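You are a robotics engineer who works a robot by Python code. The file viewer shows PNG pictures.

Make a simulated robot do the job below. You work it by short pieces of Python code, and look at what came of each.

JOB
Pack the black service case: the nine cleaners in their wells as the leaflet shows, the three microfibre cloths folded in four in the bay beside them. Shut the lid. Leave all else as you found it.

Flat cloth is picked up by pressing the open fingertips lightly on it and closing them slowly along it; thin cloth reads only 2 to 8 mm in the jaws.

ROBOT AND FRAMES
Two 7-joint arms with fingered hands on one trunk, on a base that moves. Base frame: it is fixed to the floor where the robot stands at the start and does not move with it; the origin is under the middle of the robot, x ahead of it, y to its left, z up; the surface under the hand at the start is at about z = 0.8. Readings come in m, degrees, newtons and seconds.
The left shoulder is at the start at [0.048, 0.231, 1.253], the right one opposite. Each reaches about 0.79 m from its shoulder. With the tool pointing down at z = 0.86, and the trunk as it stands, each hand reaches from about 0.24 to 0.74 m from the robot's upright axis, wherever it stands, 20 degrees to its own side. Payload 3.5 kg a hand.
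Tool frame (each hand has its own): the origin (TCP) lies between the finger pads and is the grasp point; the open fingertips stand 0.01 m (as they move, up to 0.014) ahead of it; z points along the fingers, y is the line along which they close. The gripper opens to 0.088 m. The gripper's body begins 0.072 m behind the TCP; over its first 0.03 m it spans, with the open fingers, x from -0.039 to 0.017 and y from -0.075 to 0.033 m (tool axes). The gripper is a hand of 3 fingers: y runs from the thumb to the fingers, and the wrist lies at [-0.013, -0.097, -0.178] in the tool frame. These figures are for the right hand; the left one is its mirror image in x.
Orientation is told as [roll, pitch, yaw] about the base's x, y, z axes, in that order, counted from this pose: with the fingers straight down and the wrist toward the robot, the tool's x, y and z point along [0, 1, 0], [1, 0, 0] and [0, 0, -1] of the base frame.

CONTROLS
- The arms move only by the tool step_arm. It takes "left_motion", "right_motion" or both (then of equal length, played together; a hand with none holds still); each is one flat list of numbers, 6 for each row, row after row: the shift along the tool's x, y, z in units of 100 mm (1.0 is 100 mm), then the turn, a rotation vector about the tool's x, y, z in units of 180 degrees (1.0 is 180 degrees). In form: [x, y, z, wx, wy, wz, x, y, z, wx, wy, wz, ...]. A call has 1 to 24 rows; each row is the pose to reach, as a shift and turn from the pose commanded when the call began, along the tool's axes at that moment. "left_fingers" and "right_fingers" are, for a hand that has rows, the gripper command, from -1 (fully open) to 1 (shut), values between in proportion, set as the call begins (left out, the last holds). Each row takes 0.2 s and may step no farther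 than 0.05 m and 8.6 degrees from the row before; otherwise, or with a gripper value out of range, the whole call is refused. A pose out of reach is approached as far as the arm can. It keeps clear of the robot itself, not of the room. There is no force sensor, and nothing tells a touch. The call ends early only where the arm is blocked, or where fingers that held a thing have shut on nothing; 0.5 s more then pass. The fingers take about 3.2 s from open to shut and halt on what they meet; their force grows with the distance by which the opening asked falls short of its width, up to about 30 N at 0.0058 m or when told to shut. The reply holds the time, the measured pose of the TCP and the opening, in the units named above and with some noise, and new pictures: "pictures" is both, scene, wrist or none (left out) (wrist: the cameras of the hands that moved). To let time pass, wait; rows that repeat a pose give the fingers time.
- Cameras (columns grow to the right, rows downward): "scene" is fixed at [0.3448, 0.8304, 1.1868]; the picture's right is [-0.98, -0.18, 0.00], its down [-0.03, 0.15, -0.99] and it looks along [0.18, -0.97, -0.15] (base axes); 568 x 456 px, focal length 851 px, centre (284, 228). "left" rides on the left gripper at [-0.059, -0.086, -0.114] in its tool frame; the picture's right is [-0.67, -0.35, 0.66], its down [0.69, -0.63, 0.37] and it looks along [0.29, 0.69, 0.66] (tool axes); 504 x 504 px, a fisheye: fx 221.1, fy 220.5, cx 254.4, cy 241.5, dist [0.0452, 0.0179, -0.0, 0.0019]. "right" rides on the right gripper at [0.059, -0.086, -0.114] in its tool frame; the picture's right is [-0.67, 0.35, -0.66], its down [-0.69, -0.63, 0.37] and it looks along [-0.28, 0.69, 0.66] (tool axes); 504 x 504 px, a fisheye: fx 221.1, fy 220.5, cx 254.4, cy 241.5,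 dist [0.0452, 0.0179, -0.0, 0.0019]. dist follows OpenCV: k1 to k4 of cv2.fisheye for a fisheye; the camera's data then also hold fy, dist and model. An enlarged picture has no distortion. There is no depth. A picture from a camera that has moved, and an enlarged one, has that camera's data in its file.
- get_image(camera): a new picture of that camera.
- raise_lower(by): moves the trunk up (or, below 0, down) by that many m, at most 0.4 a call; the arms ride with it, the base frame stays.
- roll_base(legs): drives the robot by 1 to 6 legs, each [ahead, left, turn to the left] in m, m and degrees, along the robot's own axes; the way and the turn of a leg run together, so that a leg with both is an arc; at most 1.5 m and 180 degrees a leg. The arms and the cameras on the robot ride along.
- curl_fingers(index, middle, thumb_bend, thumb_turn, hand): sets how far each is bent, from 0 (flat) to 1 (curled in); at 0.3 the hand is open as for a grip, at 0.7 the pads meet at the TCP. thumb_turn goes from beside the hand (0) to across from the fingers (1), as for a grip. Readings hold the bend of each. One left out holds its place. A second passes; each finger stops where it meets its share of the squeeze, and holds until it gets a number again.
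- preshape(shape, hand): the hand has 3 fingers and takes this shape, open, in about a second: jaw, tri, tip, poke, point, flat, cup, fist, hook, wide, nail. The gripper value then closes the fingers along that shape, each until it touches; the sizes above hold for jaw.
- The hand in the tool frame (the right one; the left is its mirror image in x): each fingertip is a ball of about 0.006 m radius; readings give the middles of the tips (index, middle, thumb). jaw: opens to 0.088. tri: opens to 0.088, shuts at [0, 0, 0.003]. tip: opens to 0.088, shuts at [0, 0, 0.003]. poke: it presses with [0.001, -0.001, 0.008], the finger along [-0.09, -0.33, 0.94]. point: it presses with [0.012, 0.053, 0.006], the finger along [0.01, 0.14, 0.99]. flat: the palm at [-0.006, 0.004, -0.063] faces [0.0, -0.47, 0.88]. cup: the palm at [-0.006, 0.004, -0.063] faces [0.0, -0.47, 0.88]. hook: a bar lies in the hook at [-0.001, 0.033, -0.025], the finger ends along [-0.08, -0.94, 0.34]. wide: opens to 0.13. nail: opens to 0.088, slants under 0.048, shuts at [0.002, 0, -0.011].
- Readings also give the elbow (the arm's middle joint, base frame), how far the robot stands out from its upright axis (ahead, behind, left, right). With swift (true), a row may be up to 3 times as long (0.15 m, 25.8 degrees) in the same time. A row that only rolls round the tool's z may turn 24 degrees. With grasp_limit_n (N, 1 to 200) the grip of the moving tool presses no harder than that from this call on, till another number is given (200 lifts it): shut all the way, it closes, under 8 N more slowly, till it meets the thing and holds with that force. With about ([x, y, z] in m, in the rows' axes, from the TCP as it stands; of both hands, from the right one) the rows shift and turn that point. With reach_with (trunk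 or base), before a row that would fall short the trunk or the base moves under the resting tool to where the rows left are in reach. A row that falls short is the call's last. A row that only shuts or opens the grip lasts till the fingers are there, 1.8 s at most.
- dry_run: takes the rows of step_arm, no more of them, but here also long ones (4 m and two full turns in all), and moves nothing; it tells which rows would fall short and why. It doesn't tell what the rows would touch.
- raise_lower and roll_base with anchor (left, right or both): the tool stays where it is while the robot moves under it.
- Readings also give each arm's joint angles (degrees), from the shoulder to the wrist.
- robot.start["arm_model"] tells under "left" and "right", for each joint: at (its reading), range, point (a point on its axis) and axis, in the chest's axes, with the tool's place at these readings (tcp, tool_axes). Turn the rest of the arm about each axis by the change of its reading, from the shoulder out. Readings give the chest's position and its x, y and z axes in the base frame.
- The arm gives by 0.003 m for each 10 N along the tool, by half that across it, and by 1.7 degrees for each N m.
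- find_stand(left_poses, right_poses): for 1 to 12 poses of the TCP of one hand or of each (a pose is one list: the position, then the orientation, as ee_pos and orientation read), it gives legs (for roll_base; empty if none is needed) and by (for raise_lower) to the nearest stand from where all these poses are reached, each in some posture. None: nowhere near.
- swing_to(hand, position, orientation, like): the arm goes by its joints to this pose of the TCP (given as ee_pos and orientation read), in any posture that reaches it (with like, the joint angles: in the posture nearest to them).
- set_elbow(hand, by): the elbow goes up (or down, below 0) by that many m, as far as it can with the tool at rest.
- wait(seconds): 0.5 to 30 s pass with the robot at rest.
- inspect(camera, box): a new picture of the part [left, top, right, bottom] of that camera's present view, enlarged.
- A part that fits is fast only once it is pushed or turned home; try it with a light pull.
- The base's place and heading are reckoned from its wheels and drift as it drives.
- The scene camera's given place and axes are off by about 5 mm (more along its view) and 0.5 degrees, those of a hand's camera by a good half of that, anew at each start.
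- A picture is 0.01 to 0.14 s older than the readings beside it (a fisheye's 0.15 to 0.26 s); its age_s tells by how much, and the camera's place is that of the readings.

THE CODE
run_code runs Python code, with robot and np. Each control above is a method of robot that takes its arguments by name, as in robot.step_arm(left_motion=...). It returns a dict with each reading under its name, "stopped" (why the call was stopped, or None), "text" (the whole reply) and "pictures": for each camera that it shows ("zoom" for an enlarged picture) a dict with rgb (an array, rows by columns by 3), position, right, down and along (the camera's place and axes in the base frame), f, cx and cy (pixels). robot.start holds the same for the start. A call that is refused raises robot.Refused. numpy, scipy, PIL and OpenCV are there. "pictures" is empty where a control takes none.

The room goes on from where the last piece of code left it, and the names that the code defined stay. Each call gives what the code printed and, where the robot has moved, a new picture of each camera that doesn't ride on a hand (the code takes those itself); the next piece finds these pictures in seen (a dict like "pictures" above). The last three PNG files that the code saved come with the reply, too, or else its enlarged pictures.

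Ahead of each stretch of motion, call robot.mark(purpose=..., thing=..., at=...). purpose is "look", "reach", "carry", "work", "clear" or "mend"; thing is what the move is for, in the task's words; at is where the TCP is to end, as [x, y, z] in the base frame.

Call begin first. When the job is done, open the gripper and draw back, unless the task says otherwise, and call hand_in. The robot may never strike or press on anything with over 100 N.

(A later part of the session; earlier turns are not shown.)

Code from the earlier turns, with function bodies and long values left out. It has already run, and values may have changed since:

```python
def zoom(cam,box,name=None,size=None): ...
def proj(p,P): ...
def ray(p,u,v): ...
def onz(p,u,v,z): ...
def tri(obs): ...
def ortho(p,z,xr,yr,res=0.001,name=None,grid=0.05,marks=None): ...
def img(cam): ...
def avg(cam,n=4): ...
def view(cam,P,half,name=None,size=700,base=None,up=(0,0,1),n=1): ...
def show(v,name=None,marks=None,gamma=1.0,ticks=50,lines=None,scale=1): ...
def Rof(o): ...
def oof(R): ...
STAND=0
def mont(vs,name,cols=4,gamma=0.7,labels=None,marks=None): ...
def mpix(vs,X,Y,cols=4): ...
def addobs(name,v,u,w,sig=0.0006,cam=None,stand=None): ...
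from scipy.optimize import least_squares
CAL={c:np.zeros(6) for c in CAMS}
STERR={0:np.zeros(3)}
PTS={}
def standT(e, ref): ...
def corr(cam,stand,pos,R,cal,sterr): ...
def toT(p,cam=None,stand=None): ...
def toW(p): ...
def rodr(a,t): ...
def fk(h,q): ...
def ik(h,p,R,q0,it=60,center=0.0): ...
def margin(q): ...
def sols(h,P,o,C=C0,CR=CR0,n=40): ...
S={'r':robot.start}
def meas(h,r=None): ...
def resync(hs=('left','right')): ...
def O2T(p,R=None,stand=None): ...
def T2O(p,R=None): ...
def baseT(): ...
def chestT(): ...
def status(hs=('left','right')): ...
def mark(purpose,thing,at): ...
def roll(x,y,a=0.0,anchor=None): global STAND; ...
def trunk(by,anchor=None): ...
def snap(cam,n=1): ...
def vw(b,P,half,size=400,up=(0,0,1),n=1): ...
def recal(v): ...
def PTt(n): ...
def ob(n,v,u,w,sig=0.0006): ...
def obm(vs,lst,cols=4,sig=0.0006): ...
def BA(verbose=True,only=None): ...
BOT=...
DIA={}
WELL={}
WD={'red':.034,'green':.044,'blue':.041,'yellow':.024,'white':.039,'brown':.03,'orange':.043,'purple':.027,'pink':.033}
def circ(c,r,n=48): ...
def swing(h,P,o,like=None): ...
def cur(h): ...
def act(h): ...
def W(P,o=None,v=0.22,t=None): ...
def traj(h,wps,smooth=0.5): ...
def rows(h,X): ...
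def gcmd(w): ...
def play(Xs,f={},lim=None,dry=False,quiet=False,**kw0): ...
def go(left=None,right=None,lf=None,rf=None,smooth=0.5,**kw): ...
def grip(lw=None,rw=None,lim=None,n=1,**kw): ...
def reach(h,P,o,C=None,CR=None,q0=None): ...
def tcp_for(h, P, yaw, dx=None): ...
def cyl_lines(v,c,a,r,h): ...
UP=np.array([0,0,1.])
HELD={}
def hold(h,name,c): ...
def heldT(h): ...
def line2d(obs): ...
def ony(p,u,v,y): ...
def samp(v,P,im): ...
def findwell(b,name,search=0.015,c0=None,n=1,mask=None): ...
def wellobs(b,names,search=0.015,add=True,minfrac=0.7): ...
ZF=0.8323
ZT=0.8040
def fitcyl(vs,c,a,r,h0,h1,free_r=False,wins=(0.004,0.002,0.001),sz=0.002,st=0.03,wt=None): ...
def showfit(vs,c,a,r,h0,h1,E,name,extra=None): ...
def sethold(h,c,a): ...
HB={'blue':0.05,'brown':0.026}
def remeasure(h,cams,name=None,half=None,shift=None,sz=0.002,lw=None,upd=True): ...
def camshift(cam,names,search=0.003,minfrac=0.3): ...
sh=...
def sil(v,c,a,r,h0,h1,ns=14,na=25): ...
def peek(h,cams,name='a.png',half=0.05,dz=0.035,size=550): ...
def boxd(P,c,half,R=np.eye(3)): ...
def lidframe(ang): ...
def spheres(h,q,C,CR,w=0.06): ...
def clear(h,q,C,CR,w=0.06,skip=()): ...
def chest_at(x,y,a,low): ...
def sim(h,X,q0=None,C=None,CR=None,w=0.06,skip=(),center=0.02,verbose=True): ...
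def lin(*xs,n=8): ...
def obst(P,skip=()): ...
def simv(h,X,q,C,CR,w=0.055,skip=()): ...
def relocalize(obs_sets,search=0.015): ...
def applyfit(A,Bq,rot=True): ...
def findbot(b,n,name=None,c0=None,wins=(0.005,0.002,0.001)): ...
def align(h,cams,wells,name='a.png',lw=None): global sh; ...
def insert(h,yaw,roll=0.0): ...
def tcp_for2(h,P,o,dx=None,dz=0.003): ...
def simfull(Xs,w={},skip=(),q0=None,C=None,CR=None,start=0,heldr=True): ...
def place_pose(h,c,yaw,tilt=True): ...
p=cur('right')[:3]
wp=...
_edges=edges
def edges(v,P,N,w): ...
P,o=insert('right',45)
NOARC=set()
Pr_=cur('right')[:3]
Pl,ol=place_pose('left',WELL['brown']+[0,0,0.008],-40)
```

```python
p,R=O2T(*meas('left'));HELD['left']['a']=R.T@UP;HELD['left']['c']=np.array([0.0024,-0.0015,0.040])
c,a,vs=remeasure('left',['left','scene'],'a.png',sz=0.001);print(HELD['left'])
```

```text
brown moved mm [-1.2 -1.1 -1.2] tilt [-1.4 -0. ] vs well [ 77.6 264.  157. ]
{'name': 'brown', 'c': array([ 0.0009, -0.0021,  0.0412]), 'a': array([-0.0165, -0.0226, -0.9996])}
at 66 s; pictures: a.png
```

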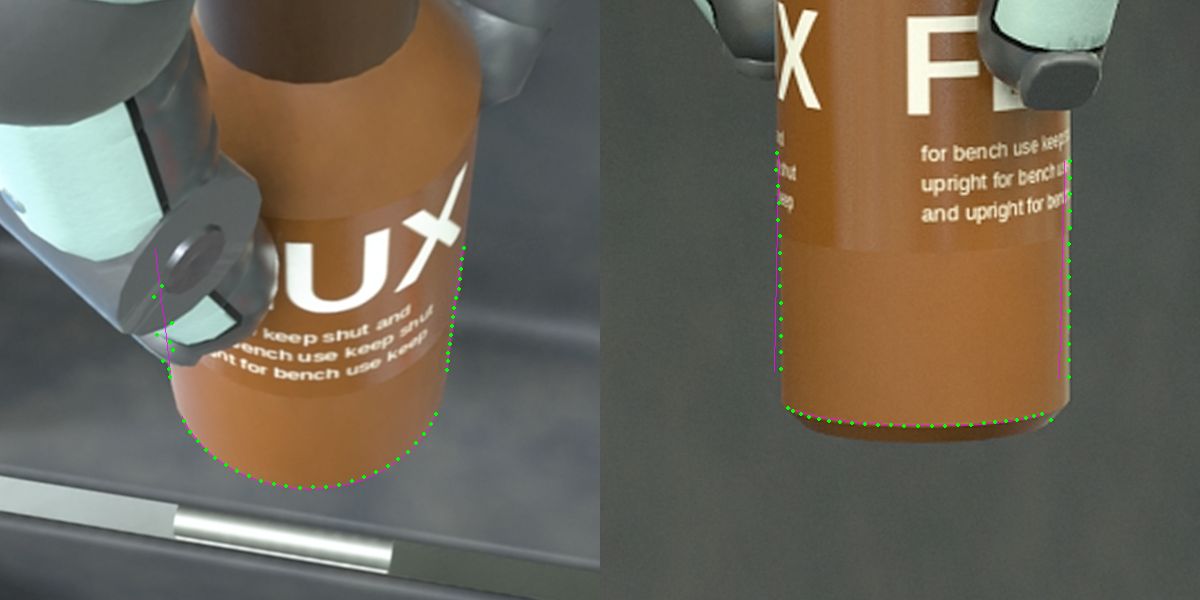

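```python
def edges(v,P,N,w):
    Q,ok=_edges(v,P,N,w)
    if v['cam'] in NOARC: ok[28:]=False
    I=np.stack([samp(v,Q-N*0.0009,v['lab'][...,k]) for k in range(3)],-1);ch=I[:,1:]-128
    ref=np.median(ch[28:],0) if v['cam'] not in NOARC else np.median(ch[:28],0)
    if np.linalg.norm(ref)>12: ok&=(ch@ref)/(ref@ref)>0.4
    else: ok&=I[:,0]>0.6*np.median(I[:,0])
    return Q,ok
def fitcyl(vs,c,a,r,h0,h1,free_r=False,wins=(0.004,0.002,0.001),sz=0.002,st=0.02,wt=None,so=0.0003):
    x=np.r_[c,a[0]/a[2],a[1]/a[2],r,np.zeros(2*len(vs))];x0=x.copy()
    def cc(x,i): return x[:3]+x[6+2*i]*vs[i]['right']+x[7+2*i]*vs[i]['down']
    for w in wins:
        E=[]
        for i,v in enumerate(vs):
            P,N=sil(v,cc(x,i),np.r_[x[3:5],1],x[5],h0,h1);Q,ok=edges(v,P,N,w);d=Q-v['position'];E.append((d/np.linalg.norm(d,axis=1)[:,None],ok,Q))
        def res(x):
            out=[]
            for i,(v,(d,ok,Q)) in enumerate(zip(vs,E)):
                P,N=sil(v,cc(x,i),np.r_[x[3:5],1],x[5],h0,h1);L=np.linalg.norm(P-v['position'],axis=1)[:,None]
                e=(((v['position']+d*L-P)*N).sum(1)/(w/5))[ok];out.append(np.sign(e)*np.sqrt(np.log1p(e*e)))
            out.append([(x[2]-x0[2])/sz,(x[3]-x0[3])/st,(x[4]-x0[4])/st,(x[5]-r)/(0.001 if free_r else 0.00002)]);out.append((x[:2]-x0[:2])/0.005);out.append(x[6:]/so)
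            return np.concatenate(out)
        x=least_squares(res,x,x_scale=[1e-3]*3+[.01,.01,1e-4]+[1e-3]*(2*len(vs))).x
    if len(vs)>1: print('   view offsets mm',(x[6:]*1e3).round(2))
    a=np.r_[x[3:5],1];return x[:3],a/np.linalg.norm(a),x[5],E
HELD['left']['a']=R.T@UP
c,a,vs=remeasure('left',['left','scene'],None,sz=0.001)
Pl,ol=place_pose('left',WELL['brown']+[0,0,0.008],-45);print(Pl,ol)
wr=[W(Pr_+[0,0,0.05],v=0.15),W([0.555,-0.32,0.97],[-8,0,22]),W([0.55,-0.55,1.02],5)]
wl=[W(None,t=1.2),W([0.51,-0.16,1.0],-34),W(Pl+[-0.006,0.01,0.07],ol),W(Pl+[0,0,0.04]),W(Pl,v=0.12),W(None,t=0.3)]
simfull({'right':traj('right',wr),'left':traj('left',wl)},w={'right':0.044,'left':0.025},start=3)
if abs(ol[0])<3 and abs(ol[1])<3:
    mark('carry','brown cleaner',Pl-[0,0,0.031])
    go(left=wl,right=wr)
    c,a,vs=align('left',['left','right','scene'],['brown','white','pink'])
```

```text
view offsets mm [-0.03 -0.4   0.33  0.22]
brown moved mm [-0.6 -0.   0. ] tilt [ 0.4 -0.2] vs well [ 77. 264. 157.]
[ 0.5021 -0.3484  0.8816] [ -0.2986  -0.4136 -44.9989]
19 rows err 0.0001 margin 7 [(0.002, 'l', 'case', 'load', 16), (0.021, 'l', 'blue', 'fing', 14), (0.026, 'r', 'wallR', 'elbow', 9), (0.031, 'l', 'table', 'load', 16), (0.032, 'r', 'red', 'fing', 3)] {'right': [62.0, 119.0, -47.0, 124.0, 110.0, -56.0, 46.0], 'left': [112.0, 16.0, -92.0, 100.0, 74.0, -65.0, 98.0]}
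t 71.1 stopped None base [ 0.104 -0.171  0.406] trunk [-0.181, 0.273] out [0.5, 0.26, 0.3, 0.59]
  left [ 0.5032 -0.3495  0.8816] [ -0.2  -0.5 -44.7] err mm [ 1.2 -1.1  0. ] w 0.0218 q [111.6, 16.2, -91.4, 101.2, 74.2, -66.7, 98.0] elb [ 0.49 -0.    1.16]
  right [ 0.5484 -0.5499  1.0202] [-0.2 -0.4  4.8] err mm [-1.6  0.1  0.2] w 0.0437 q [62.7, 119.3, -46.9, 125.4, 109.8, -56.8, 47.3] elb [ 0.19 -0.68  1.23]
   left brown [ 1.5 -1.8] 0.57
   left white [ 1.5 -2.1] 1.0
   left pink [ 1.8 -1.7] 0.98
   right brown [ 1.7 -1. ] 0.6
   scene brown [ 0.3 -0.9] 0.79
   scene white [ 0.5 -1.1] 0.89
   scene pink [ 0.4 -1. ] 0.65
   view offsets mm [ 0.23 -0.54 -0.22 -0.24  0.21  0.48]
brown moved mm [-0.8  1.8 -1.4] tilt [0.2 2.1] vs well [0.4 0.7 6.6]
at 71 s; pictures: scene, a.png
```

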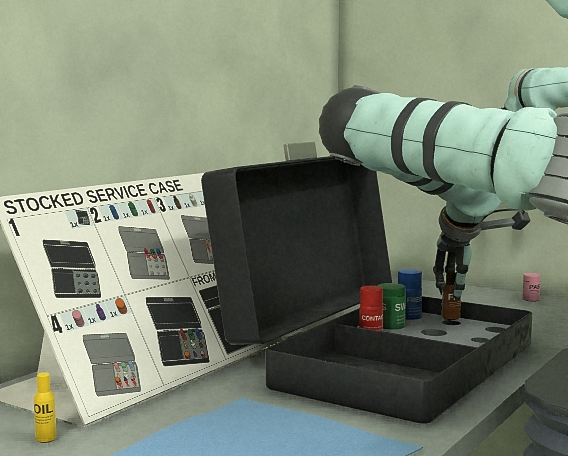

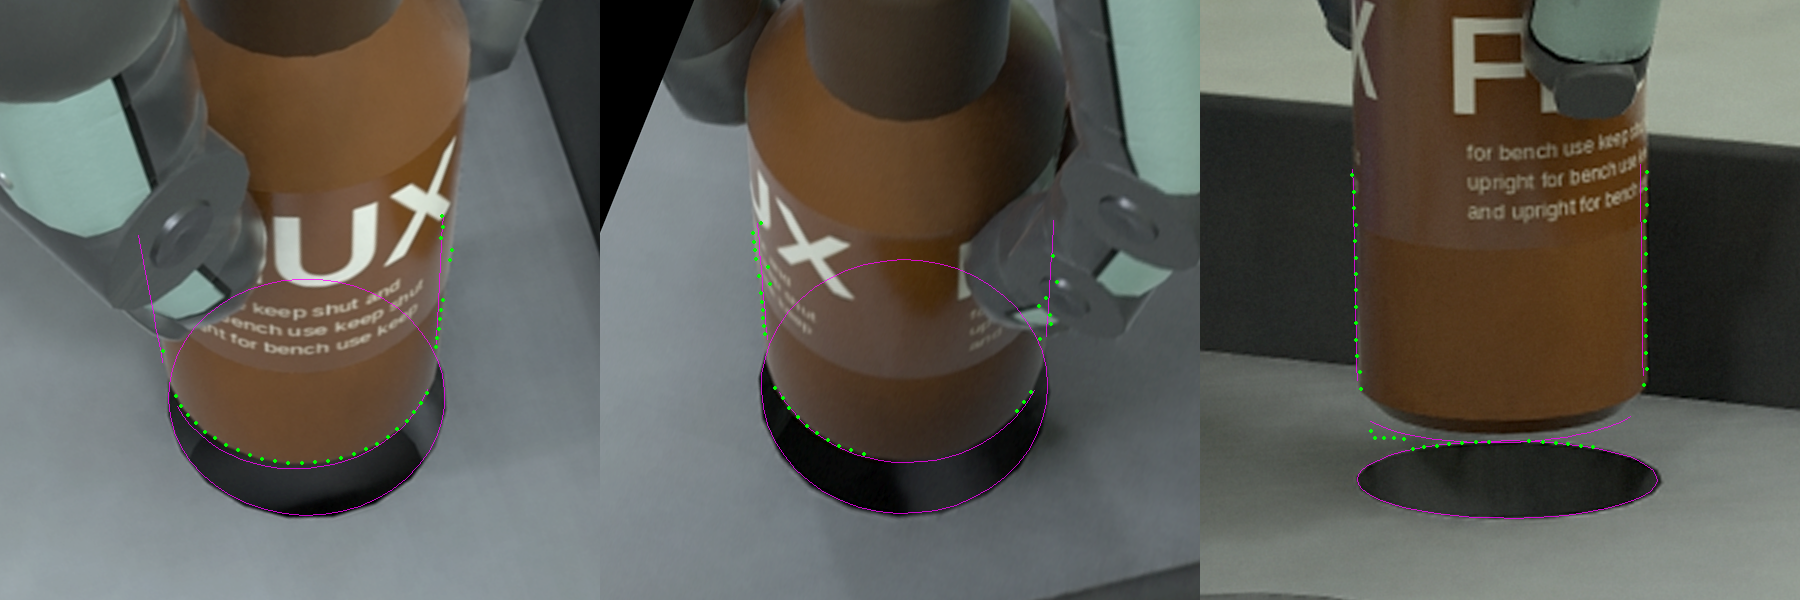

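```python
cb,ab=heldT('left');c,a,r,E=fitcyl(vs,cb+[0,0,0.0022],UP,DIA['brown']/2,0.004,HB['brown'],wins=(0.0012,0.001),st=0.012)
print((c-WELL['brown'])*1e3,np.degrees(a[:2]));showfit(vs,c,a,r,0.004,HB['brown'],E,'b.png',[circ(WELL['brown'],WD['brown']/2)])
if abs(c[2]-ZF-0.0088)<0.0015 and np.abs(np.degrees(a[:2])).max()<2:
    sethold('left',c,a)
    P,o=insert('left',-45)
    peek('left',['left','right','scene'],half=0.05,dz=0.04);print(S['r']['left_fingertips'])
```

```text
view offsets mm [-0.09  0.16 -0.03  0.19 -0.18 -0.18]
[0.2451 0.5587 8.4875] [-0.4527  0.3557]
t 72.8 stopped None base [ 0.104 -0.171  0.406] trunk [-0.181, 0.273] out [0.5, 0.26, 0.3, 0.59]
  left [ 0.5031 -0.351   0.8496] [ -0.1   0.1 -45.3] err mm [-0.2 -0.6 -0.4] w 0.0218 q [108.6, 14.0, -94.0, 99.0, 70.2, -64.8, 98.0] elb [ 0.49 -0.01  1.14]
[[-0.0054, 0.0153, 0.0029], [0.0087, 0.0167, 0.003], [0.0007, -0.0203, 0.0017]]
at 73 s; pictures: scene, b.png, a.png
```

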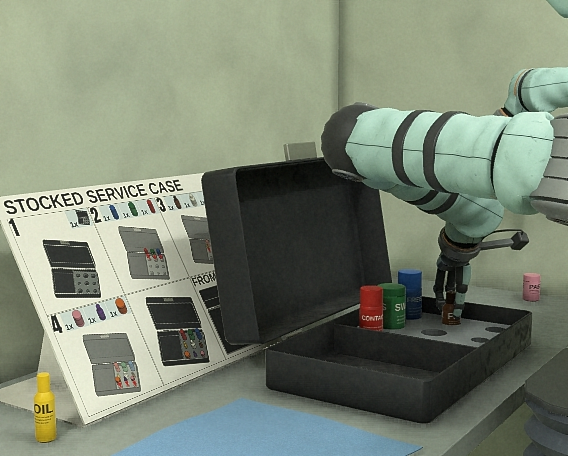

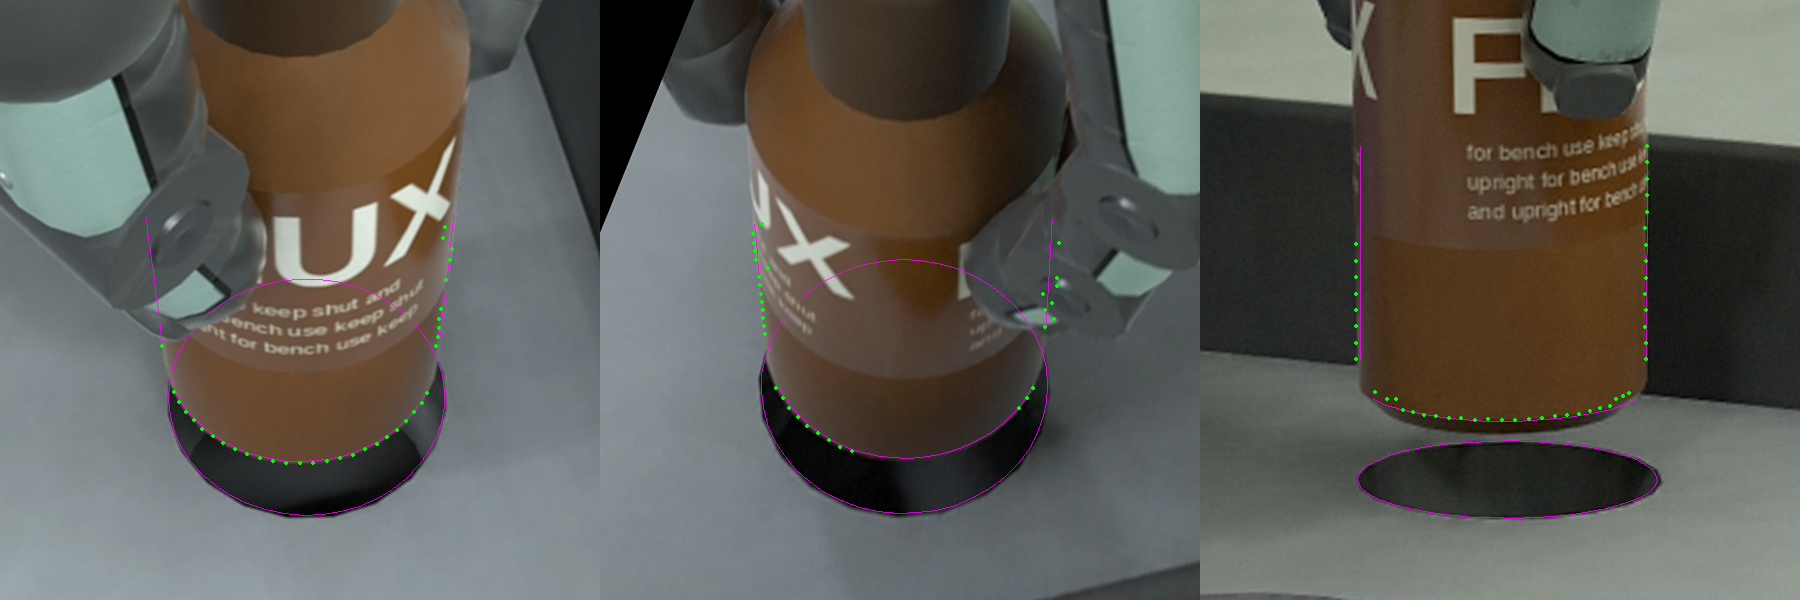

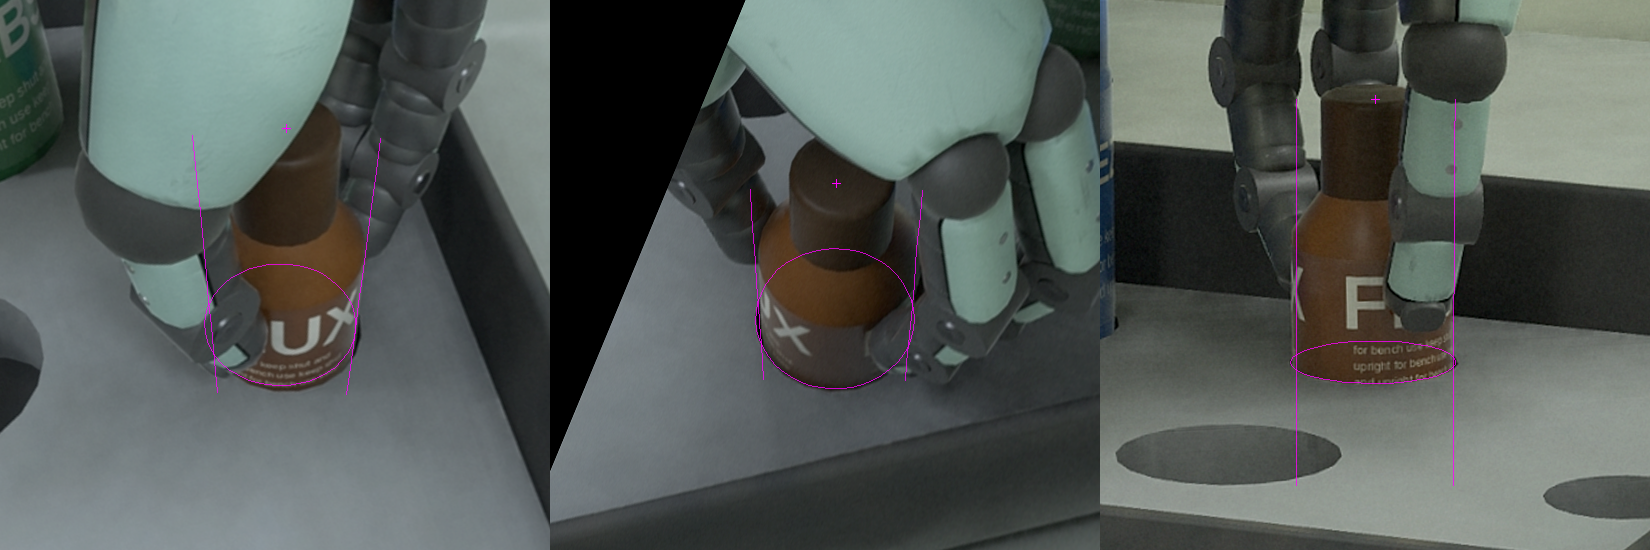

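```python
mark('clear','brown cleaner',P+[0,0,0.08])
grip(lw=0.038);HELD.pop('left');BOT['brown']=np.array([*WELL['brown'][:2],0.883])
p=cur('left')[:3]
wl=[W(p+[0,0,0.06],v=0.15),W([0.51,-0.28,0.99],-42),W([0.55,-0.12,1.02],-35)]
simfull({'left':traj('left',wl)},w={'left':0.038},start=2)
go(left=wl,lf=0.042)
S6=snap('scene')
for y in(-0.03,-0.06,-0.1): print(ony(S6,523,400,y))
C,CR=chest_at(0.118,0.42,0,0.12)
for yaw in(0,-10):
    sim('right',lin([0.56,0.04,1.02,5],[0.66,0.28,1.0,0],[0.858,0.313,0.93,yaw],[0.858,0.313,0.853,yaw]),None,C,CR,skip=('white',))
sim('left',lin([0.564,0.47,1.02,-35],[0.727,0.281,0.92,-35],[0.727,0.281,0.846,-35]),None,C,CR,skip=('yellow',),w=0.042)
```

```text
t 74.1 stopped None base [ 0.104 -0.171  0.406] trunk [-0.181, 0.273] out [0.5, 0.26, 0.3, 0.59]
  left [ 0.5031 -0.3508  0.8498] [ -0.1   0.1 -45.2] err mm [-0.1 -0.5 -0.2] w 0.0367 q [108.6, 14.0, -93.9, 99.0, 70.2, -64.8, 98.0] elb [ 0.49 -0.01  1.14]
11 rows err 0.0001 margin 18 [(0.015, 'l', 'brown', 'fing', 2), (0.021, 'l', 'blue', 'fing', 2), (0.04, 'l', 'case', 'fing', 2), (0.043, 'l', 'green', 'fing', 3), (0.061, 'l', 'lid', 'fing', 9)] {'left': [118.0, 65.0, -86.0, 126.0, 97.0, -68.0, 80.0]}
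t 76.7 stopped None base [ 0.104 -0.171  0.406] trunk [-0.181, 0.273] out [0.5, 0.26, 0.46, 0.59]
  left [ 0.5518 -0.1202  1.0196] [  0.    0.1 -35.2] err mm [ 1.8 -0.2 -0.4] w 0.041 q [118.2, 64.9, -85.9, 126.3, 97.8, -67.5, 78.9] elb [0.42 0.23 1.24]
[ 0.2818 -0.03    0.846 ]
[ 0.2912 -0.06    0.8349]
[ 0.3036 -0.1     0.8201]
right q [ 85.  25. -57.  43.  68. -69.  58.] err 0.0002 margin 17 elbow [0.51 0.17 1.04] [(0.025, 'leaflet', 'flange', [0.86, 0.31, 0.85]), (0.037, 'table', 'fing', [0.86, 0.31, 0.85]), (0.046, 'lid', 'fing', [0.56, 0.04, 1.02])]
right q [ 87.  23. -60.  41.  66. -73.  71.] err 0.0002 margin 17 elbow [0.51 0.18 1.05] [(0.034, 'leaflet', 'flange', [0.86, 0.31, 0.86]), (0.037, 'table', 'fing', [0.86, 0.31, 0.85]), (0.046, 'lid', 'fing', [0.56, 0.04, 1.02])]
left q [101.  11. -89.  55.  87. -52.  54.] err 0.0002 margin 17 elbow [0.5  0.58 1.09] [(0.009, 'leaflet', 'fing', [0.73, 0.28, 0.86]), (0.03, 'table', 'fing', [0.73, 0.28, 0.85]), (0.08, 'white', 'fing', [0.73, 0.28, 0.92])]
at 77 s; pictures: scene
```

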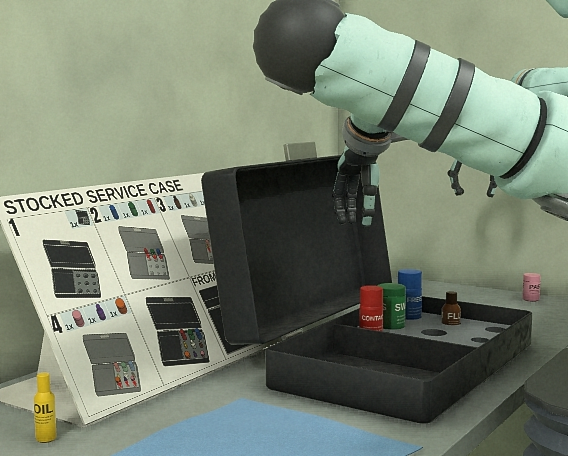

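```python
mark('reach','white cleaner',[0.858,0.313,0.853])
r=roll(0.102,0.41,0);status()
L9=snap('left');R9=snap('right')
V=[];lab=[];mk=[]
for b,ns in((L9,'bfl yfr lbl ltl ytop white orange purple'),(R9,'bfr bfl lbl h1')):
    for n in ns.split():
        V.append(vw(b,PTt(n),0.03,300));lab.append(n+' '+b['cam']);mk.append([PTt(n)])
mont(V,'c.png',labels=lab,marks=mk)
```

```text
t 80.4 stopped None base [ 0.106  0.415 -0.694] trunk [-0.181, 0.273] out [0.5, 0.26, 0.46, 0.59]
  left [0.5575 0.4558 1.0197] [ -0.    0.1 -35.9] err mm [0. 0. 0.] w 0.041 q [118.3, 64.9, -85.9, 126.5, 97.8, -67.6, 79.1] elb [0.43 0.8  1.24]
  right [0.5502 0.0267 1.0203] [-0.1 -0.3  4.1] err mm [0. 0. 0.] w 0.0437 q [62.7, 119.2, -47.0, 125.2, 110.1, -56.7, 47.0] elb [ 0.19 -0.1   1.23]
at 80 s; pictures: scene, c.png
```

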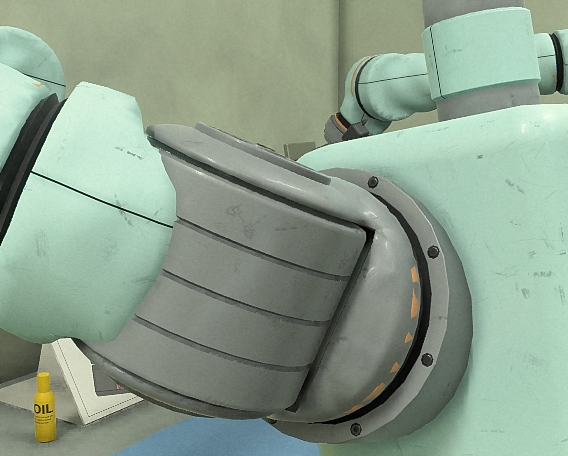

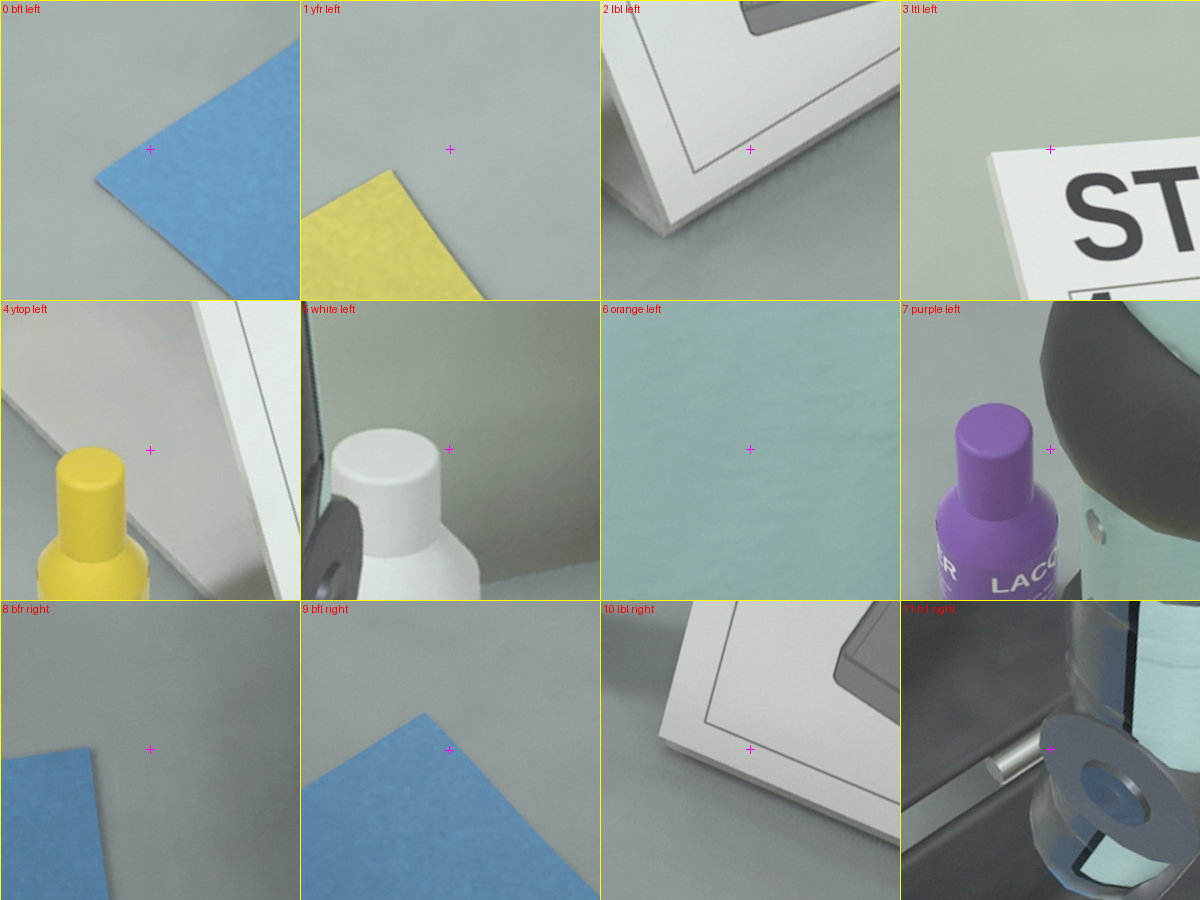

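```python
def loc(V,picks,cols=4):
    D=[]
    for n,X,Y in picks:
        v,u,w=mpix(V,X,Y,cols);raw=v['raw'];b=raw['base'];D.append((n,v['cam'],np.array(raw['position']),np.array([b['right'],b['down'],b['along']]).T,ray(raw,u,w)))
    def res(e):
        out=[]
        for n,cam,pos,R,d in D:
            p,dR=corr(cam,STAND,pos,R,CAL,{STAND:e});q=PTS[n]-p;out.append(q-np.linalg.norm(q)*(dR@d))
        return np.concatenate(out)*1e3
    e0=STERR[STAND].copy();f=least_squares(res,e0,x_scale=1e-3,loss='soft_l1');STERR[STAND]=f.x
    print('stand corr',((f.x-e0)[:2]*1e3).round(1),np.degrees(f.x-e0)[2].round(2),'resid mm',np.linalg.norm(f.fun.reshape(-1,3),axis=1).round(1),baseT().round(3))
loc(V,[('bfl',95,179),('yfr',391,170),('lbl',695,173),('ltl',992,152),('ytop',91,464),('white',386,454),('purple',994,429),('bfr',90,747),('bfl',425,712),('lbl',705,722),('h1',993,770)])
resync()
Pw=tcp_for('right',[*BOT['white'][:2],0.8535],-8)
wr=[W([0.64,0.16,1.0],0),W([0.74,0.30,0.975],-8),W(Pw+[-0.01,0,0.07]),W(Pw+[0,0,0.055],v=0.12),W(None,t=0.3)]
wl=[W([0.60,0.52,1.02],-20,t=1.0)]
simfull({'right':traj('right',wr),'left':traj('left',wl)},w={'right':0.056,'left':0.042})
```

```text
stand corr [-6.  -9.3] -0.14 resid mm [0.7 0.4 0.3 0.6 0.4 0.4 0.4 0.3 0.7 0.5 0.3] [ 0.104  0.404 -0.829]
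15 rows err 0.0002 margin 18 [(0.008, 'r', 'white', 'fing', 12), (0.039, 'r', 'leaflet', 'flange', 12), (0.045, 'r', 'lid', 'fing', 1), (0.049, 'r', 'wallB', 'fing', 13), (0.05, 'r', 'yellow', 'thumb', 10)] {'right': [96.0, 16.0, -58.0, 27.0, 71.0, -73.0, 62.0], 'left': [117.0, 73.0, -90.0, 124.0, 97.0, -71.0, 84.0]}
at 80 s; pictures: none, as the robot has not moved
```

```python
wr=[W([0.64,0.16,1.0],0),W([0.74,0.30,0.975],-8),W(Pw+[-0.008,0,0.072]),W(Pw+[0,0,0.05]),W(Pw,v=0.12)]
go(right=wr,left=wl,rf=0.056)
grip(rw=0,lim=11);print(S['r']['right_fingertips'])
hold('right','white',[*BOT['white'][:2],ZT]);HB.update(white=0.035,yellow=0.028,purple=0.022,orange=0.025,pink=0.025)
DIA.update(white=0.0376,yellow=0.0230,purple=0.0257,orange=0.0416,pink=0.0318)
def rem(h,cams,name='a.png',**k):
    return remeasure(h,cams,name,**k)
c,a,vs=remeasure('right',['right','left'],'a.png',sz=0.0003,lw=1.0)
```

```text
t 84.6 stopped None base [ 0.104  0.404 -0.829] trunk [-0.181, 0.273] out [0.82, 0.26, 0.5, 0.31]
  left [0.5997 0.5198 1.0202] [  0.   -0.2 -20.2] err mm [-0.3 -0.2  0.2] w 0.041 q [117.1, 73.9, -88.8, 124.5, 97.2, -71.6, 84.1] elb [0.4  0.83 1.23]
  right [0.8609 0.3159 0.853 ] [ 0.1  0.  -7.8] err mm [ 2.9  1.3 -0.5] w 0.0542 q [93.7, 10.9, -59.9, 17.8, 68.1, -63.6, 57.2] elb [0.49 0.23 1.07]
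t 86.5 stopped None base [ 0.104  0.404 -0.829] trunk [-0.181, 0.273] out [0.81, 0.26, 0.5, 0.31]
  right [0.8608 0.3161 0.853 ] [ 0.1  0.  -7.8] err mm [ 2.8  1.5 -0.5] w 0.03 q [93.7, 10.9, -59.9, 17.9, 68.1, -63.6, 57.2] elb [0.49 0.23 1.07]
[[0.0055, 0.0195, 0.0025], [-0.0089, 0.0208, 0.0036], [0.0006, -0.0227, 0.0014]]
   view offsets mm [-1.01  0.09  0.98  0.21]
white moved mm [ 0.9  0.1 -0.1] tilt [-0.1  0.5] vs well [358.2 592.3 -28.4]
at 86 s; pictures: scene, a.png
```

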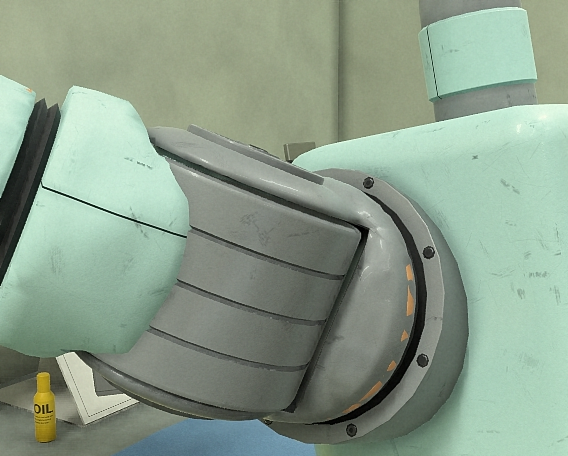

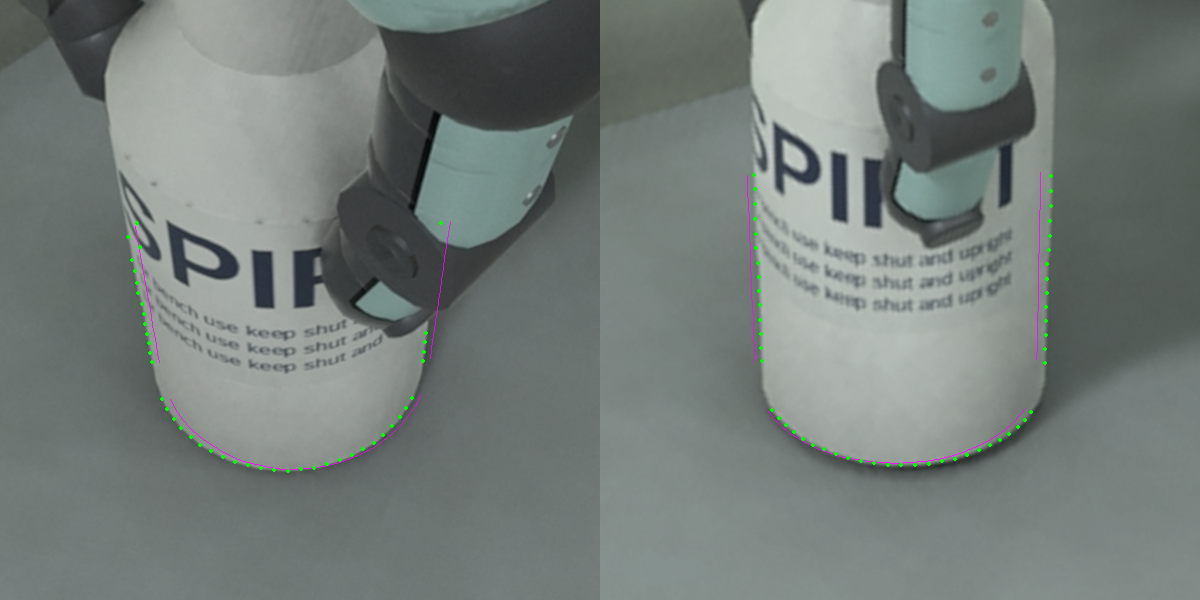

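```python
def own(h,lw=None,name=None):
    n=HELD[h]['name'];cb,ab=heldT(h);v=vw(snap(h),cb+[0,0,HB[n]*0.4],max(0.03,DIA[n]*1.05),600,n=2)
    if lw: v['lw']=lw
    c,a,r,E=fitcyl([v],cb,ab,DIA[n]/2,0.004,HB[n],sz=0.0001,st=0.002,so=0.00001,wins=(0.003,0.0015,0.001))
    print(n,'own fit moved',((c-cb)*1e3).round(1),np.degrees(a[:2]).round(1));sethold(h,c,a)
    if name: showfit([v],c,a,r,0.004,HB[n],E,name)
own('right',1.0);resync()
p=cur('right')[:3]
Py=tcp_for('left',[*BOT['yellow'][:2],0.8465],-15)
wr=[W(p+[-0.004,0,0.05],v=0.15),W([0.76,0.30,0.99],-5),W([0.62,0.17,1.01],5),W([0.54,0.06,1.02],10)]
wl=[W(None,t=1.3),W([0.68,0.37,0.97],-15),W(Py+[0,0.005,0.07]),W(Py+[0,0,0.05]),W(Py,v=0.12)]
simfull({'right':traj('right',wr),'left':traj('left',wl)},w={'right':0.03,'left':0.042},skip=('table',))
mark('reach','yellow cleaner',Py)
go(right=wr,left=wl)
grip(lw=0,lim=9);print(S['r']['left_fingertips'])
hold('left','yellow',[*BOT['yellow'][:2],ZT]);own('left',name='a.png')
```

```text
white own fit moved [ 0.7  0.9 -0. ] [-0.1  0.5]
18 rows err 0.0002 margin 15 [(0.003, 'l', 'yellow', 'fing', 14), (0.019, 'l', 'leaflet', 'fing', 15), (0.033, 'r', 'yellow', 'load', 4), (0.035, 'r', 'leaflet', 'flange', 0), (0.06, 'r', 'wallB', 'knuck', 0)] {'right': [45.0, 119.0, -27.0, 128.0, 111.0, -55.0, 47.0], 'left': [104.0, 11.0, -94.0, 56.0, 83.0, -62.0, 84.0]}
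t 91.1 stopped None base [ 0.104  0.404 -0.829] trunk [-0.181, 0.273] out [0.68, 0.26, 0.3, 0.59]
  left [0.7281 0.2805 0.8453] [  0.1   0.2 -14.9] err mm [ 1.2  0.7 -1.2] w 0.041 q [103.0, 12.3, -92.9, 57.4, 82.2, -62.4, 83.7] elb [0.49 0.56 1.1 ]
  right [0.5366 0.0591 1.0211] [-0.1 -0.1  9.7] err mm [-3.4 -0.9  1.1] w 0.03 q [57.2, 117.1, -37.4, 130.4, 109.9, -58.7, 50.5] elb [ 0.19 -0.11  1.23]
t 92.7 stopped None base [ 0.104  0.404 -0.829] trunk [-0.181, 0.273] out [0.67, 0.26, 0.3, 0.59]
  left [0.7275 0.2804 0.8452] [  0.1   0.2 -14.9] err mm [ 0.6  0.5 -1.3] w 0.0164 q [103.0, 12.3, -92.9, 57.6, 82.2, -62.5, 83.9] elb [0.49 0.56 1.1 ]
[[-0.0052, 0.0116, 0.0029], [0.0104, 0.0117, 0.0036], [0.0001, -0.0168, 0.0017]]
yellow own fit moved [-0.4  0.2 -0. ] [-0.  0.]
at 93 s; pictures: scene, a.png
```

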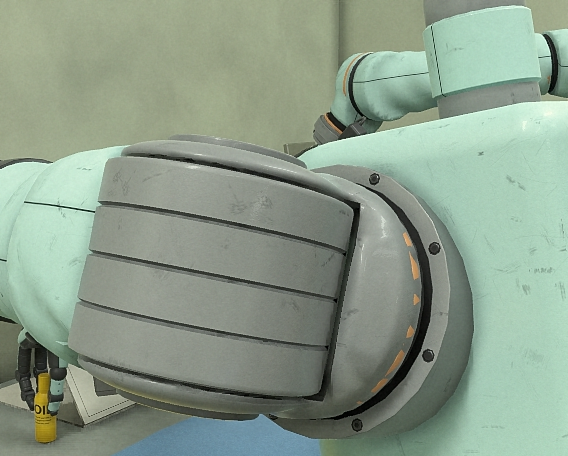

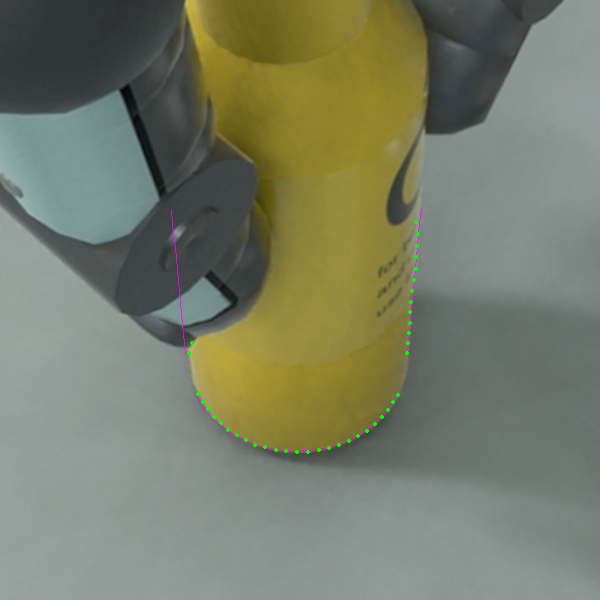

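```python
resync();p=cur('left')[:3]
mark('carry','yellow cleaner',WELL['yellow']+[0,0,0.02])
go(left=[W(p+[-0.002,0,0.05],v=0.15),W([0.66,0.34,0.98],-18),W([0.58,0.45,1.01],-22)])
BOT['pink']=np.array([0.480,-0.690,0.853]);qn=S['r']['right_joint angles']
for stand in[(0.02,-0.08,0),(0.02,-0.13,0),(0.0,-0.10,-8)]:
    C,CR=chest_at(*stand,0.12);p,R,_,_=fk('right',qn);x0=np.r_[C+CR@p,oof(CR@R)];print(stand,x0.round(2))
    q=sim('right',lin(x0,[0.5,-0.279,0.95,10],[0.5,-0.279,0.86,10]),qn,C,CR,w=0.04,skip=('white','yellow','case','table'))
    for yaw in(-40,-15):
        q2=sim('right',lin([0.5,-0.279,0.86,10],[0.5,-0.279,0.95,10],[0.48,-0.55,0.95,yaw],[0.48,-0.69,0.89,yaw],[0.48,-0.69,0.842,yaw]),q,C,CR,w=0.05,skip=('white','yellow','case','table','pink','green'))
        q3=sim('right',lin([0.48,-0.69,0.842,yaw],[0.48,-0.68,0.93,yaw],[0.427,-0.347,0.93,0],[0.427,-0.347,0.85,0]),q2,C,CR,w=0.04,skip=('white','yellow','case','table','pink','green'))
```

```text
t 95.1 stopped None base [ 0.104  0.404 -0.829] trunk [-0.181, 0.273] out [0.52, 0.26, 0.45, 0.59]
  left [0.5797 0.45   1.01  ] [  0.1  -0.2 -21.8] err mm [-0.3 -0.   0. ] w 0.0164 q [120.2, 61.9, -89.6, 124.2, 94.9, -74.4, 96.2] elb [0.43 0.78 1.24]
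(0.02, -0.08, 0) [ 0.45 -0.41  1.03 -0.17 -0.24 10.52]
right q [ 55.  70. -49. 129.  69. -86.  87.] err 0.0 margin 11 elbow [ 0.27 -0.56  1.04] [(0.003, 'green', 'fing', [0.5, -0.28, 0.87]), (0.031, 'brown', 'thumb', [0.5, -0.28, 0.86]), (0.04, 'red', 'fing', [0.5, -0.28, 0.92])]
right q [ 37. 105. -55.  94.  75. -42.  80.] err 0.0001 margin 12 elbow [ 0.15 -0.61  1.16] [(0.03, 'blue', 'fing', [0.5, -0.32, 0.95]), (0.031, 'brown', 'thumb', [0.5, -0.28, 0.86]), (0.037, 'red', 'fing', [0.5, -0.28, 0.86])]
right q [  14.   46.   -4.  141.   71. -118.   79.] err 0.0008 margin 0 elbow [ 0.15 -0.53  0.88] [(0.009, 'brown', 'fing', [0.43, -0.35, 0.87]), (0.058, 'wallR', 'fing', [0.48, -0.69, 0.84]), (0.077, 'blue', 'fing', [0.43, -0.35, 0.93])]
right q [ 34. 106. -57.  88. 108. -24.  19.] err 0.0001 margin 13 elbow [ 0.14 -0.61  1.16] [(0.03, 'blue', 'fing', [0.5, -0.32, 0.95]), (0.031, 'brown', 'thumb', [0.5, -0.28, 0.86]), (0.037, 'red', 'fing', [0.5, -0.28, 0.86])]
right q [  14.   46.   -4.  141.   71. -118.   79.] err 0.0008 margin 0 elbow [ 0.15 -0.53  0.88] [(0.009, 'brown', 'fing', [0.43, -0.35, 0.87]), (0.057, 'wallR', 'flange', [0.48, -0.69, 0.84]), (0.077, 'blue', 'fing', [0.43, -0.35, 0.93])]
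(0.02, -0.13, 0) [ 0.45 -0.46  1.03 -0.17 -0.24 10.52]
right q [ 61.  61. -54. 128.  70. -95.  96.] err 0.0001 margin 10 elbow [ 0.31 -0.58  1.02] [(0.003, 'green', 'fing', [0.5, -0.28, 0.87]), (0.031, 'brown', 'thumb', [0.5, -0.28, 0.86]), (0.04, 'red', 'fing', [0.5, -0.28, 0.92])]
right q [ 39. 105. -56. 104.  69. -50.  93.] err 0.0001 margin 11 elbow [ 0.15 -0.66  1.16] [(0.03, 'blue', 'fing', [0.5, -0.32, 0.95]), (0.031, 'brown', 'thumb', [0.5, -0.28, 0.86]), (0.037, 'red', 'fing', [0.5, -0.28, 0.86])]
right q [  18.   17.   -4.  142.   66. -143.   76.] err 0.0058 margin 0 elbow [ 0.16 -0.45  0.81] [(0.009, 'brown', 'fing', [0.43, -0.35, 0.87]), (0.055, 'wallR', 'elbow', [0.48, -0.69, 0.84]), (0.072, 'blue', 'fing', [0.43, -0.35, 0.93])]
right q [ 32. 108. -53.  99.  85. -26.  45.] err 0.0001 margin 12 elbow [ 0.14 -0.66  1.17] [(0.03, 'blue', 'fing', [0.5, -0.32, 0.95]), (0.031, 'brown', 'thumb', [0.5, -0.28, 0.86]), (0.037, 'red', 'fing', [0.5, -0.28, 0.86])]
right q [  18.   17.   -4.  142.   66. -143.   76.] err 0.0058 margin 0 elbow [ 0.16 -0.45  0.81] [(0.009, 'brown', 'fing', [0.43, -0.35, 0.87]), (0.056, 'wallR', 'elbow', [0.48, -0.69, 0.84]), (0.072, 'blue', 'fing', [0.43, -0.35, 0.93])]
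(0.0, -0.1, -8) [ 0.38 -0.49  1.03 -0.17 -0.24  2.52]
right q [ 65.  52. -54. 116.  70. -90.  82.] err 0.0002 margin 13 elbow [ 0.26 -0.55  1.01] [(0.003, 'green', 'fing', [0.5, -0.28, 0.87]), (0.031, 'brown', 'thumb', [0.5, -0.28, 0.86]), (0.04, 'red', 'fing', [0.5, -0.28, 0.92])]
right q [ 46.  85. -45.  89.  74. -64.  78.] err 0.0001 margin 23 elbow [ 0.12 -0.64  1.08] [(0.03, 'blue', 'fing', [0.5, -0.32, 0.95]), (0.031, 'brown', 'thumb', [0.5, -0.28, 0.86]), (0.037, 'red', 'fing', [0.5, -0.28, 0.86])]
right q [ 55.  68. -52. 133.  67. -91.  96.] err 0.0001 margin 8 elbow [ 0.19 -0.61  1.03] [(0.009, 'brown', 'fing', [0.43, -0.35, 0.87]), (0.058, 'wallR', 'fing', [0.48, -0.69, 0.84]), (0.077, 'blue', 'fing', [0.43, -0.35, 0.93])]
right q [ 38.  85. -36.  83.  89. -51.  33.] err 0.0001 margin 24 elbow [ 0.1  -0.64  1.08] [(0.03, 'blue', 'fing', [0.5, -0.32, 0.95]), (0.031, 'brown', 'thumb', [0.5, -0.28, 0.86]), (0.037, 'red', 'fing', [0.5, -0.28, 0.86])]
right q [ 53.  67. -50. 133.  67. -93.  96.] err 0.0001 margin 8 elbow [ 0.18 -0.61  1.02] [(0.009, 'brown', 'fing', [0.43, -0.35, 0.87]), (0.057, 'wallR', 'flange', [0.48, -0.69, 0.84]), (0.077, 'blue', 'fing', [0.43, -0.35, 0.93])]
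at 95 s; pictures: scene
```

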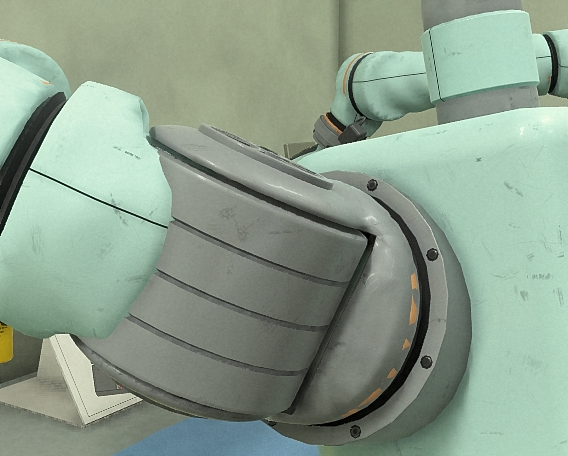

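```python
mark('carry','white cleaner',WELL['white']+[0,0,0.026])
r=roll(-0.035,-0.10,0);status()
relocalize({'left':['yellow','white','orange','purple','pink'],'right':['white','yellow','orange','purple','pink']},search=0.018)
own('right',1.0);own('left')
resync()
P,o=place_pose('right',WELL['white']+[0,0,0.008],55)
wp=[W(P+[-0.025,-0.03,0.085],o),W(P+[0,0,0.045]),W(P,v=0.12),W(None,t=0.3)]
q=simfull({'right':traj('right',wp)},w={'right':0.034,'left':0.02})
```

```text
t 98.6 stopped None base [-0.038 -0.109 -0.329] trunk [-0.18, 0.275] out [0.52, 0.26, 0.44, 0.59]
  left [ 0.4344 -0.0506  1.0103] [  0.2  -0.1 -21.1] err mm [0. 0. 0.] w 0.0164 q [120.3, 61.9, -89.6, 124.1, 95.0, -74.5, 96.1] elb [0.29 0.27 1.24]
  right [ 0.3968 -0.4424  1.0206] [-0.  -0.1 10.5] err mm [0. 0. 0.] w 0.03 q [57.5, 117.6, -37.4, 130.2, 110.6, -58.5, 49.9] elb [ 0.05 -0.62  1.23]
   left yellow [ -5.7 -11.3] 1.0
   left white [ -6.  -11.1] 1.0
   left orange [ -5.6 -11.2] 1.0
   left purple [ -6.  -10.8] 1.0
   left pink [ -6.1 -10.5] 0.97
   right white [ -6.2 -12.3] 1.0
   right yellow [ -6.1 -12.1] 1.0
   right orange [ -6.  -11.7] 1.0
   right purple [ -6.3 -12. ] 1.0
   right pink [ -6.5 -12. ] 1.0
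stand corrected by mm [ 6.  11.5] deg 0.21 resid 0.9 [-0.032 -0.099 -0.115]
white own fit moved [-0.7  0.3 -0. ] [-0.4  0.5]
yellow own fit moved [ 0.3 -0.  -0. ] [-0.3  0. ]
13 rows err 0.0001 margin 15 [(0.0, 'r', 'case', 'load', 10), (0.024, 'r', 'green', 'fing', 9), (0.025, 'r', 'brown', 'thumb', 10), (0.029, 'r', 'table', 'load', 10), (0.035, 'r', 'red', 'fing', 8)] {'right': [61.0, 65.0, -44.0, 105.0, 104.0, -70.0, 12.0]}
at 99 s; pictures: scene, 595_zoom.png, 597_zoom.png, 598_zoom.png
```

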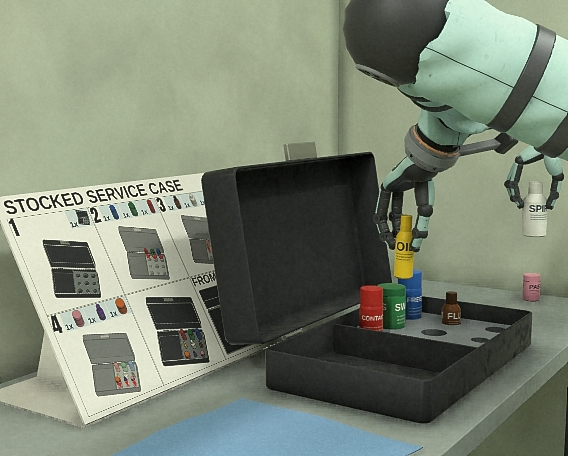

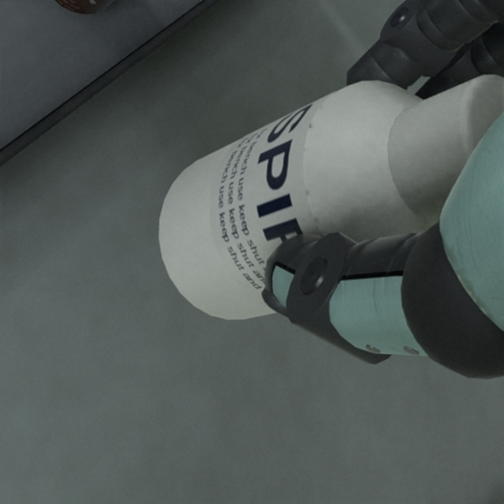

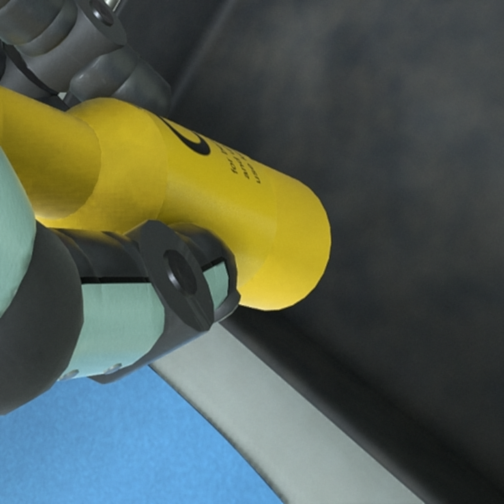

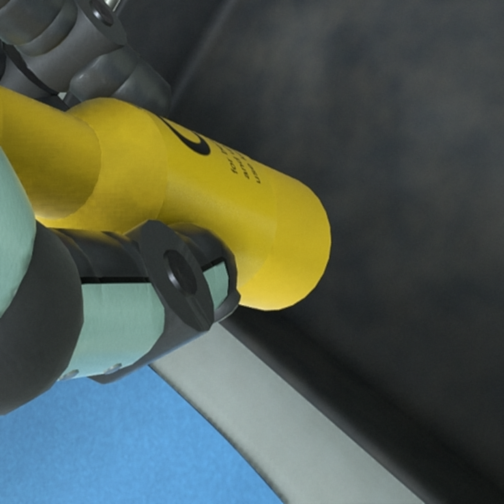

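```python
go(right=wp)
def align(h,cams,wells,name='a.png',lw=None,noarc=()):
    global sh,NOARC
    NOARC=set(noarc);n=HELD[h]['name']
    sh={cam:camshift(cam,wells) if cam!='scene' else np.array([0.0004,-0.001,0]) for cam in cams}
    cb,ab=heldT(h);vs=[]
    for cam in cams:
        v=vw(snap(cam),cb+[0,0,HB[n]*0.4],max(0.026,DIA[n]*1.05),600,n=2);v['position']=v['position']-sh[cam]
        if lw: v['lw']=lw
        vs.append(v)
    c0=cb-sh[h]
    c,a,r,E=fitcyl(vs,c0,ab,DIA[n]/2,0.004,HB[n],sz=0.001,st=0.012,wins=(0.0022,0.0014,0.001))
    print(n,'moved mm',((c-c0)*1e3).round(1),'tilt',np.degrees(a[:2]).round(1),'vs well',((c-WELL[n])*1e3).round(1))
    showfit(vs,c,a,r,0.004,HB[n],E,name,[circ(WELL[n],WD[n]/2)]);sethold(h,c,a);NOARC=set()
    return c,a,vs
c,a,vs=align('right',['right','left','scene'],['white','purple','yellow'],lw=1.0)
```

```text
t 101.2 stopped None base [-0.032 -0.099 -0.115] trunk [-0.18, 0.275] out [0.58, 0.26, 0.45, 0.54]
  right [ 0.5004 -0.2758  0.8892] [ 0.6  0.1 54.9] err mm [-0.1  0.9 -0.3] w 0.03 q [61.2, 65.8, -43.9, 106.1, 103.6, -70.4, 13.3] elb [ 0.25 -0.56  1.04]
   right white [-0.1  0.7] 0.49
   right purple [0.4 0.7] 1.0
   right yellow [-0.3  0.2] 1.0
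   left white [0.8 2. ] 0.57
   left purple [0.7 2.1] 1.0
   left yellow [0.5 2.1] 1.0
   view offsets mm [-0.29 -0.07  0.07 -0.22  0.13 -0.  ]
white moved mm [ 0.2 -0.6 -0.1] tilt [1. 0.] vs well [ 0.  -0.1  7.7]
at 101 s; pictures: scene, a.png
```

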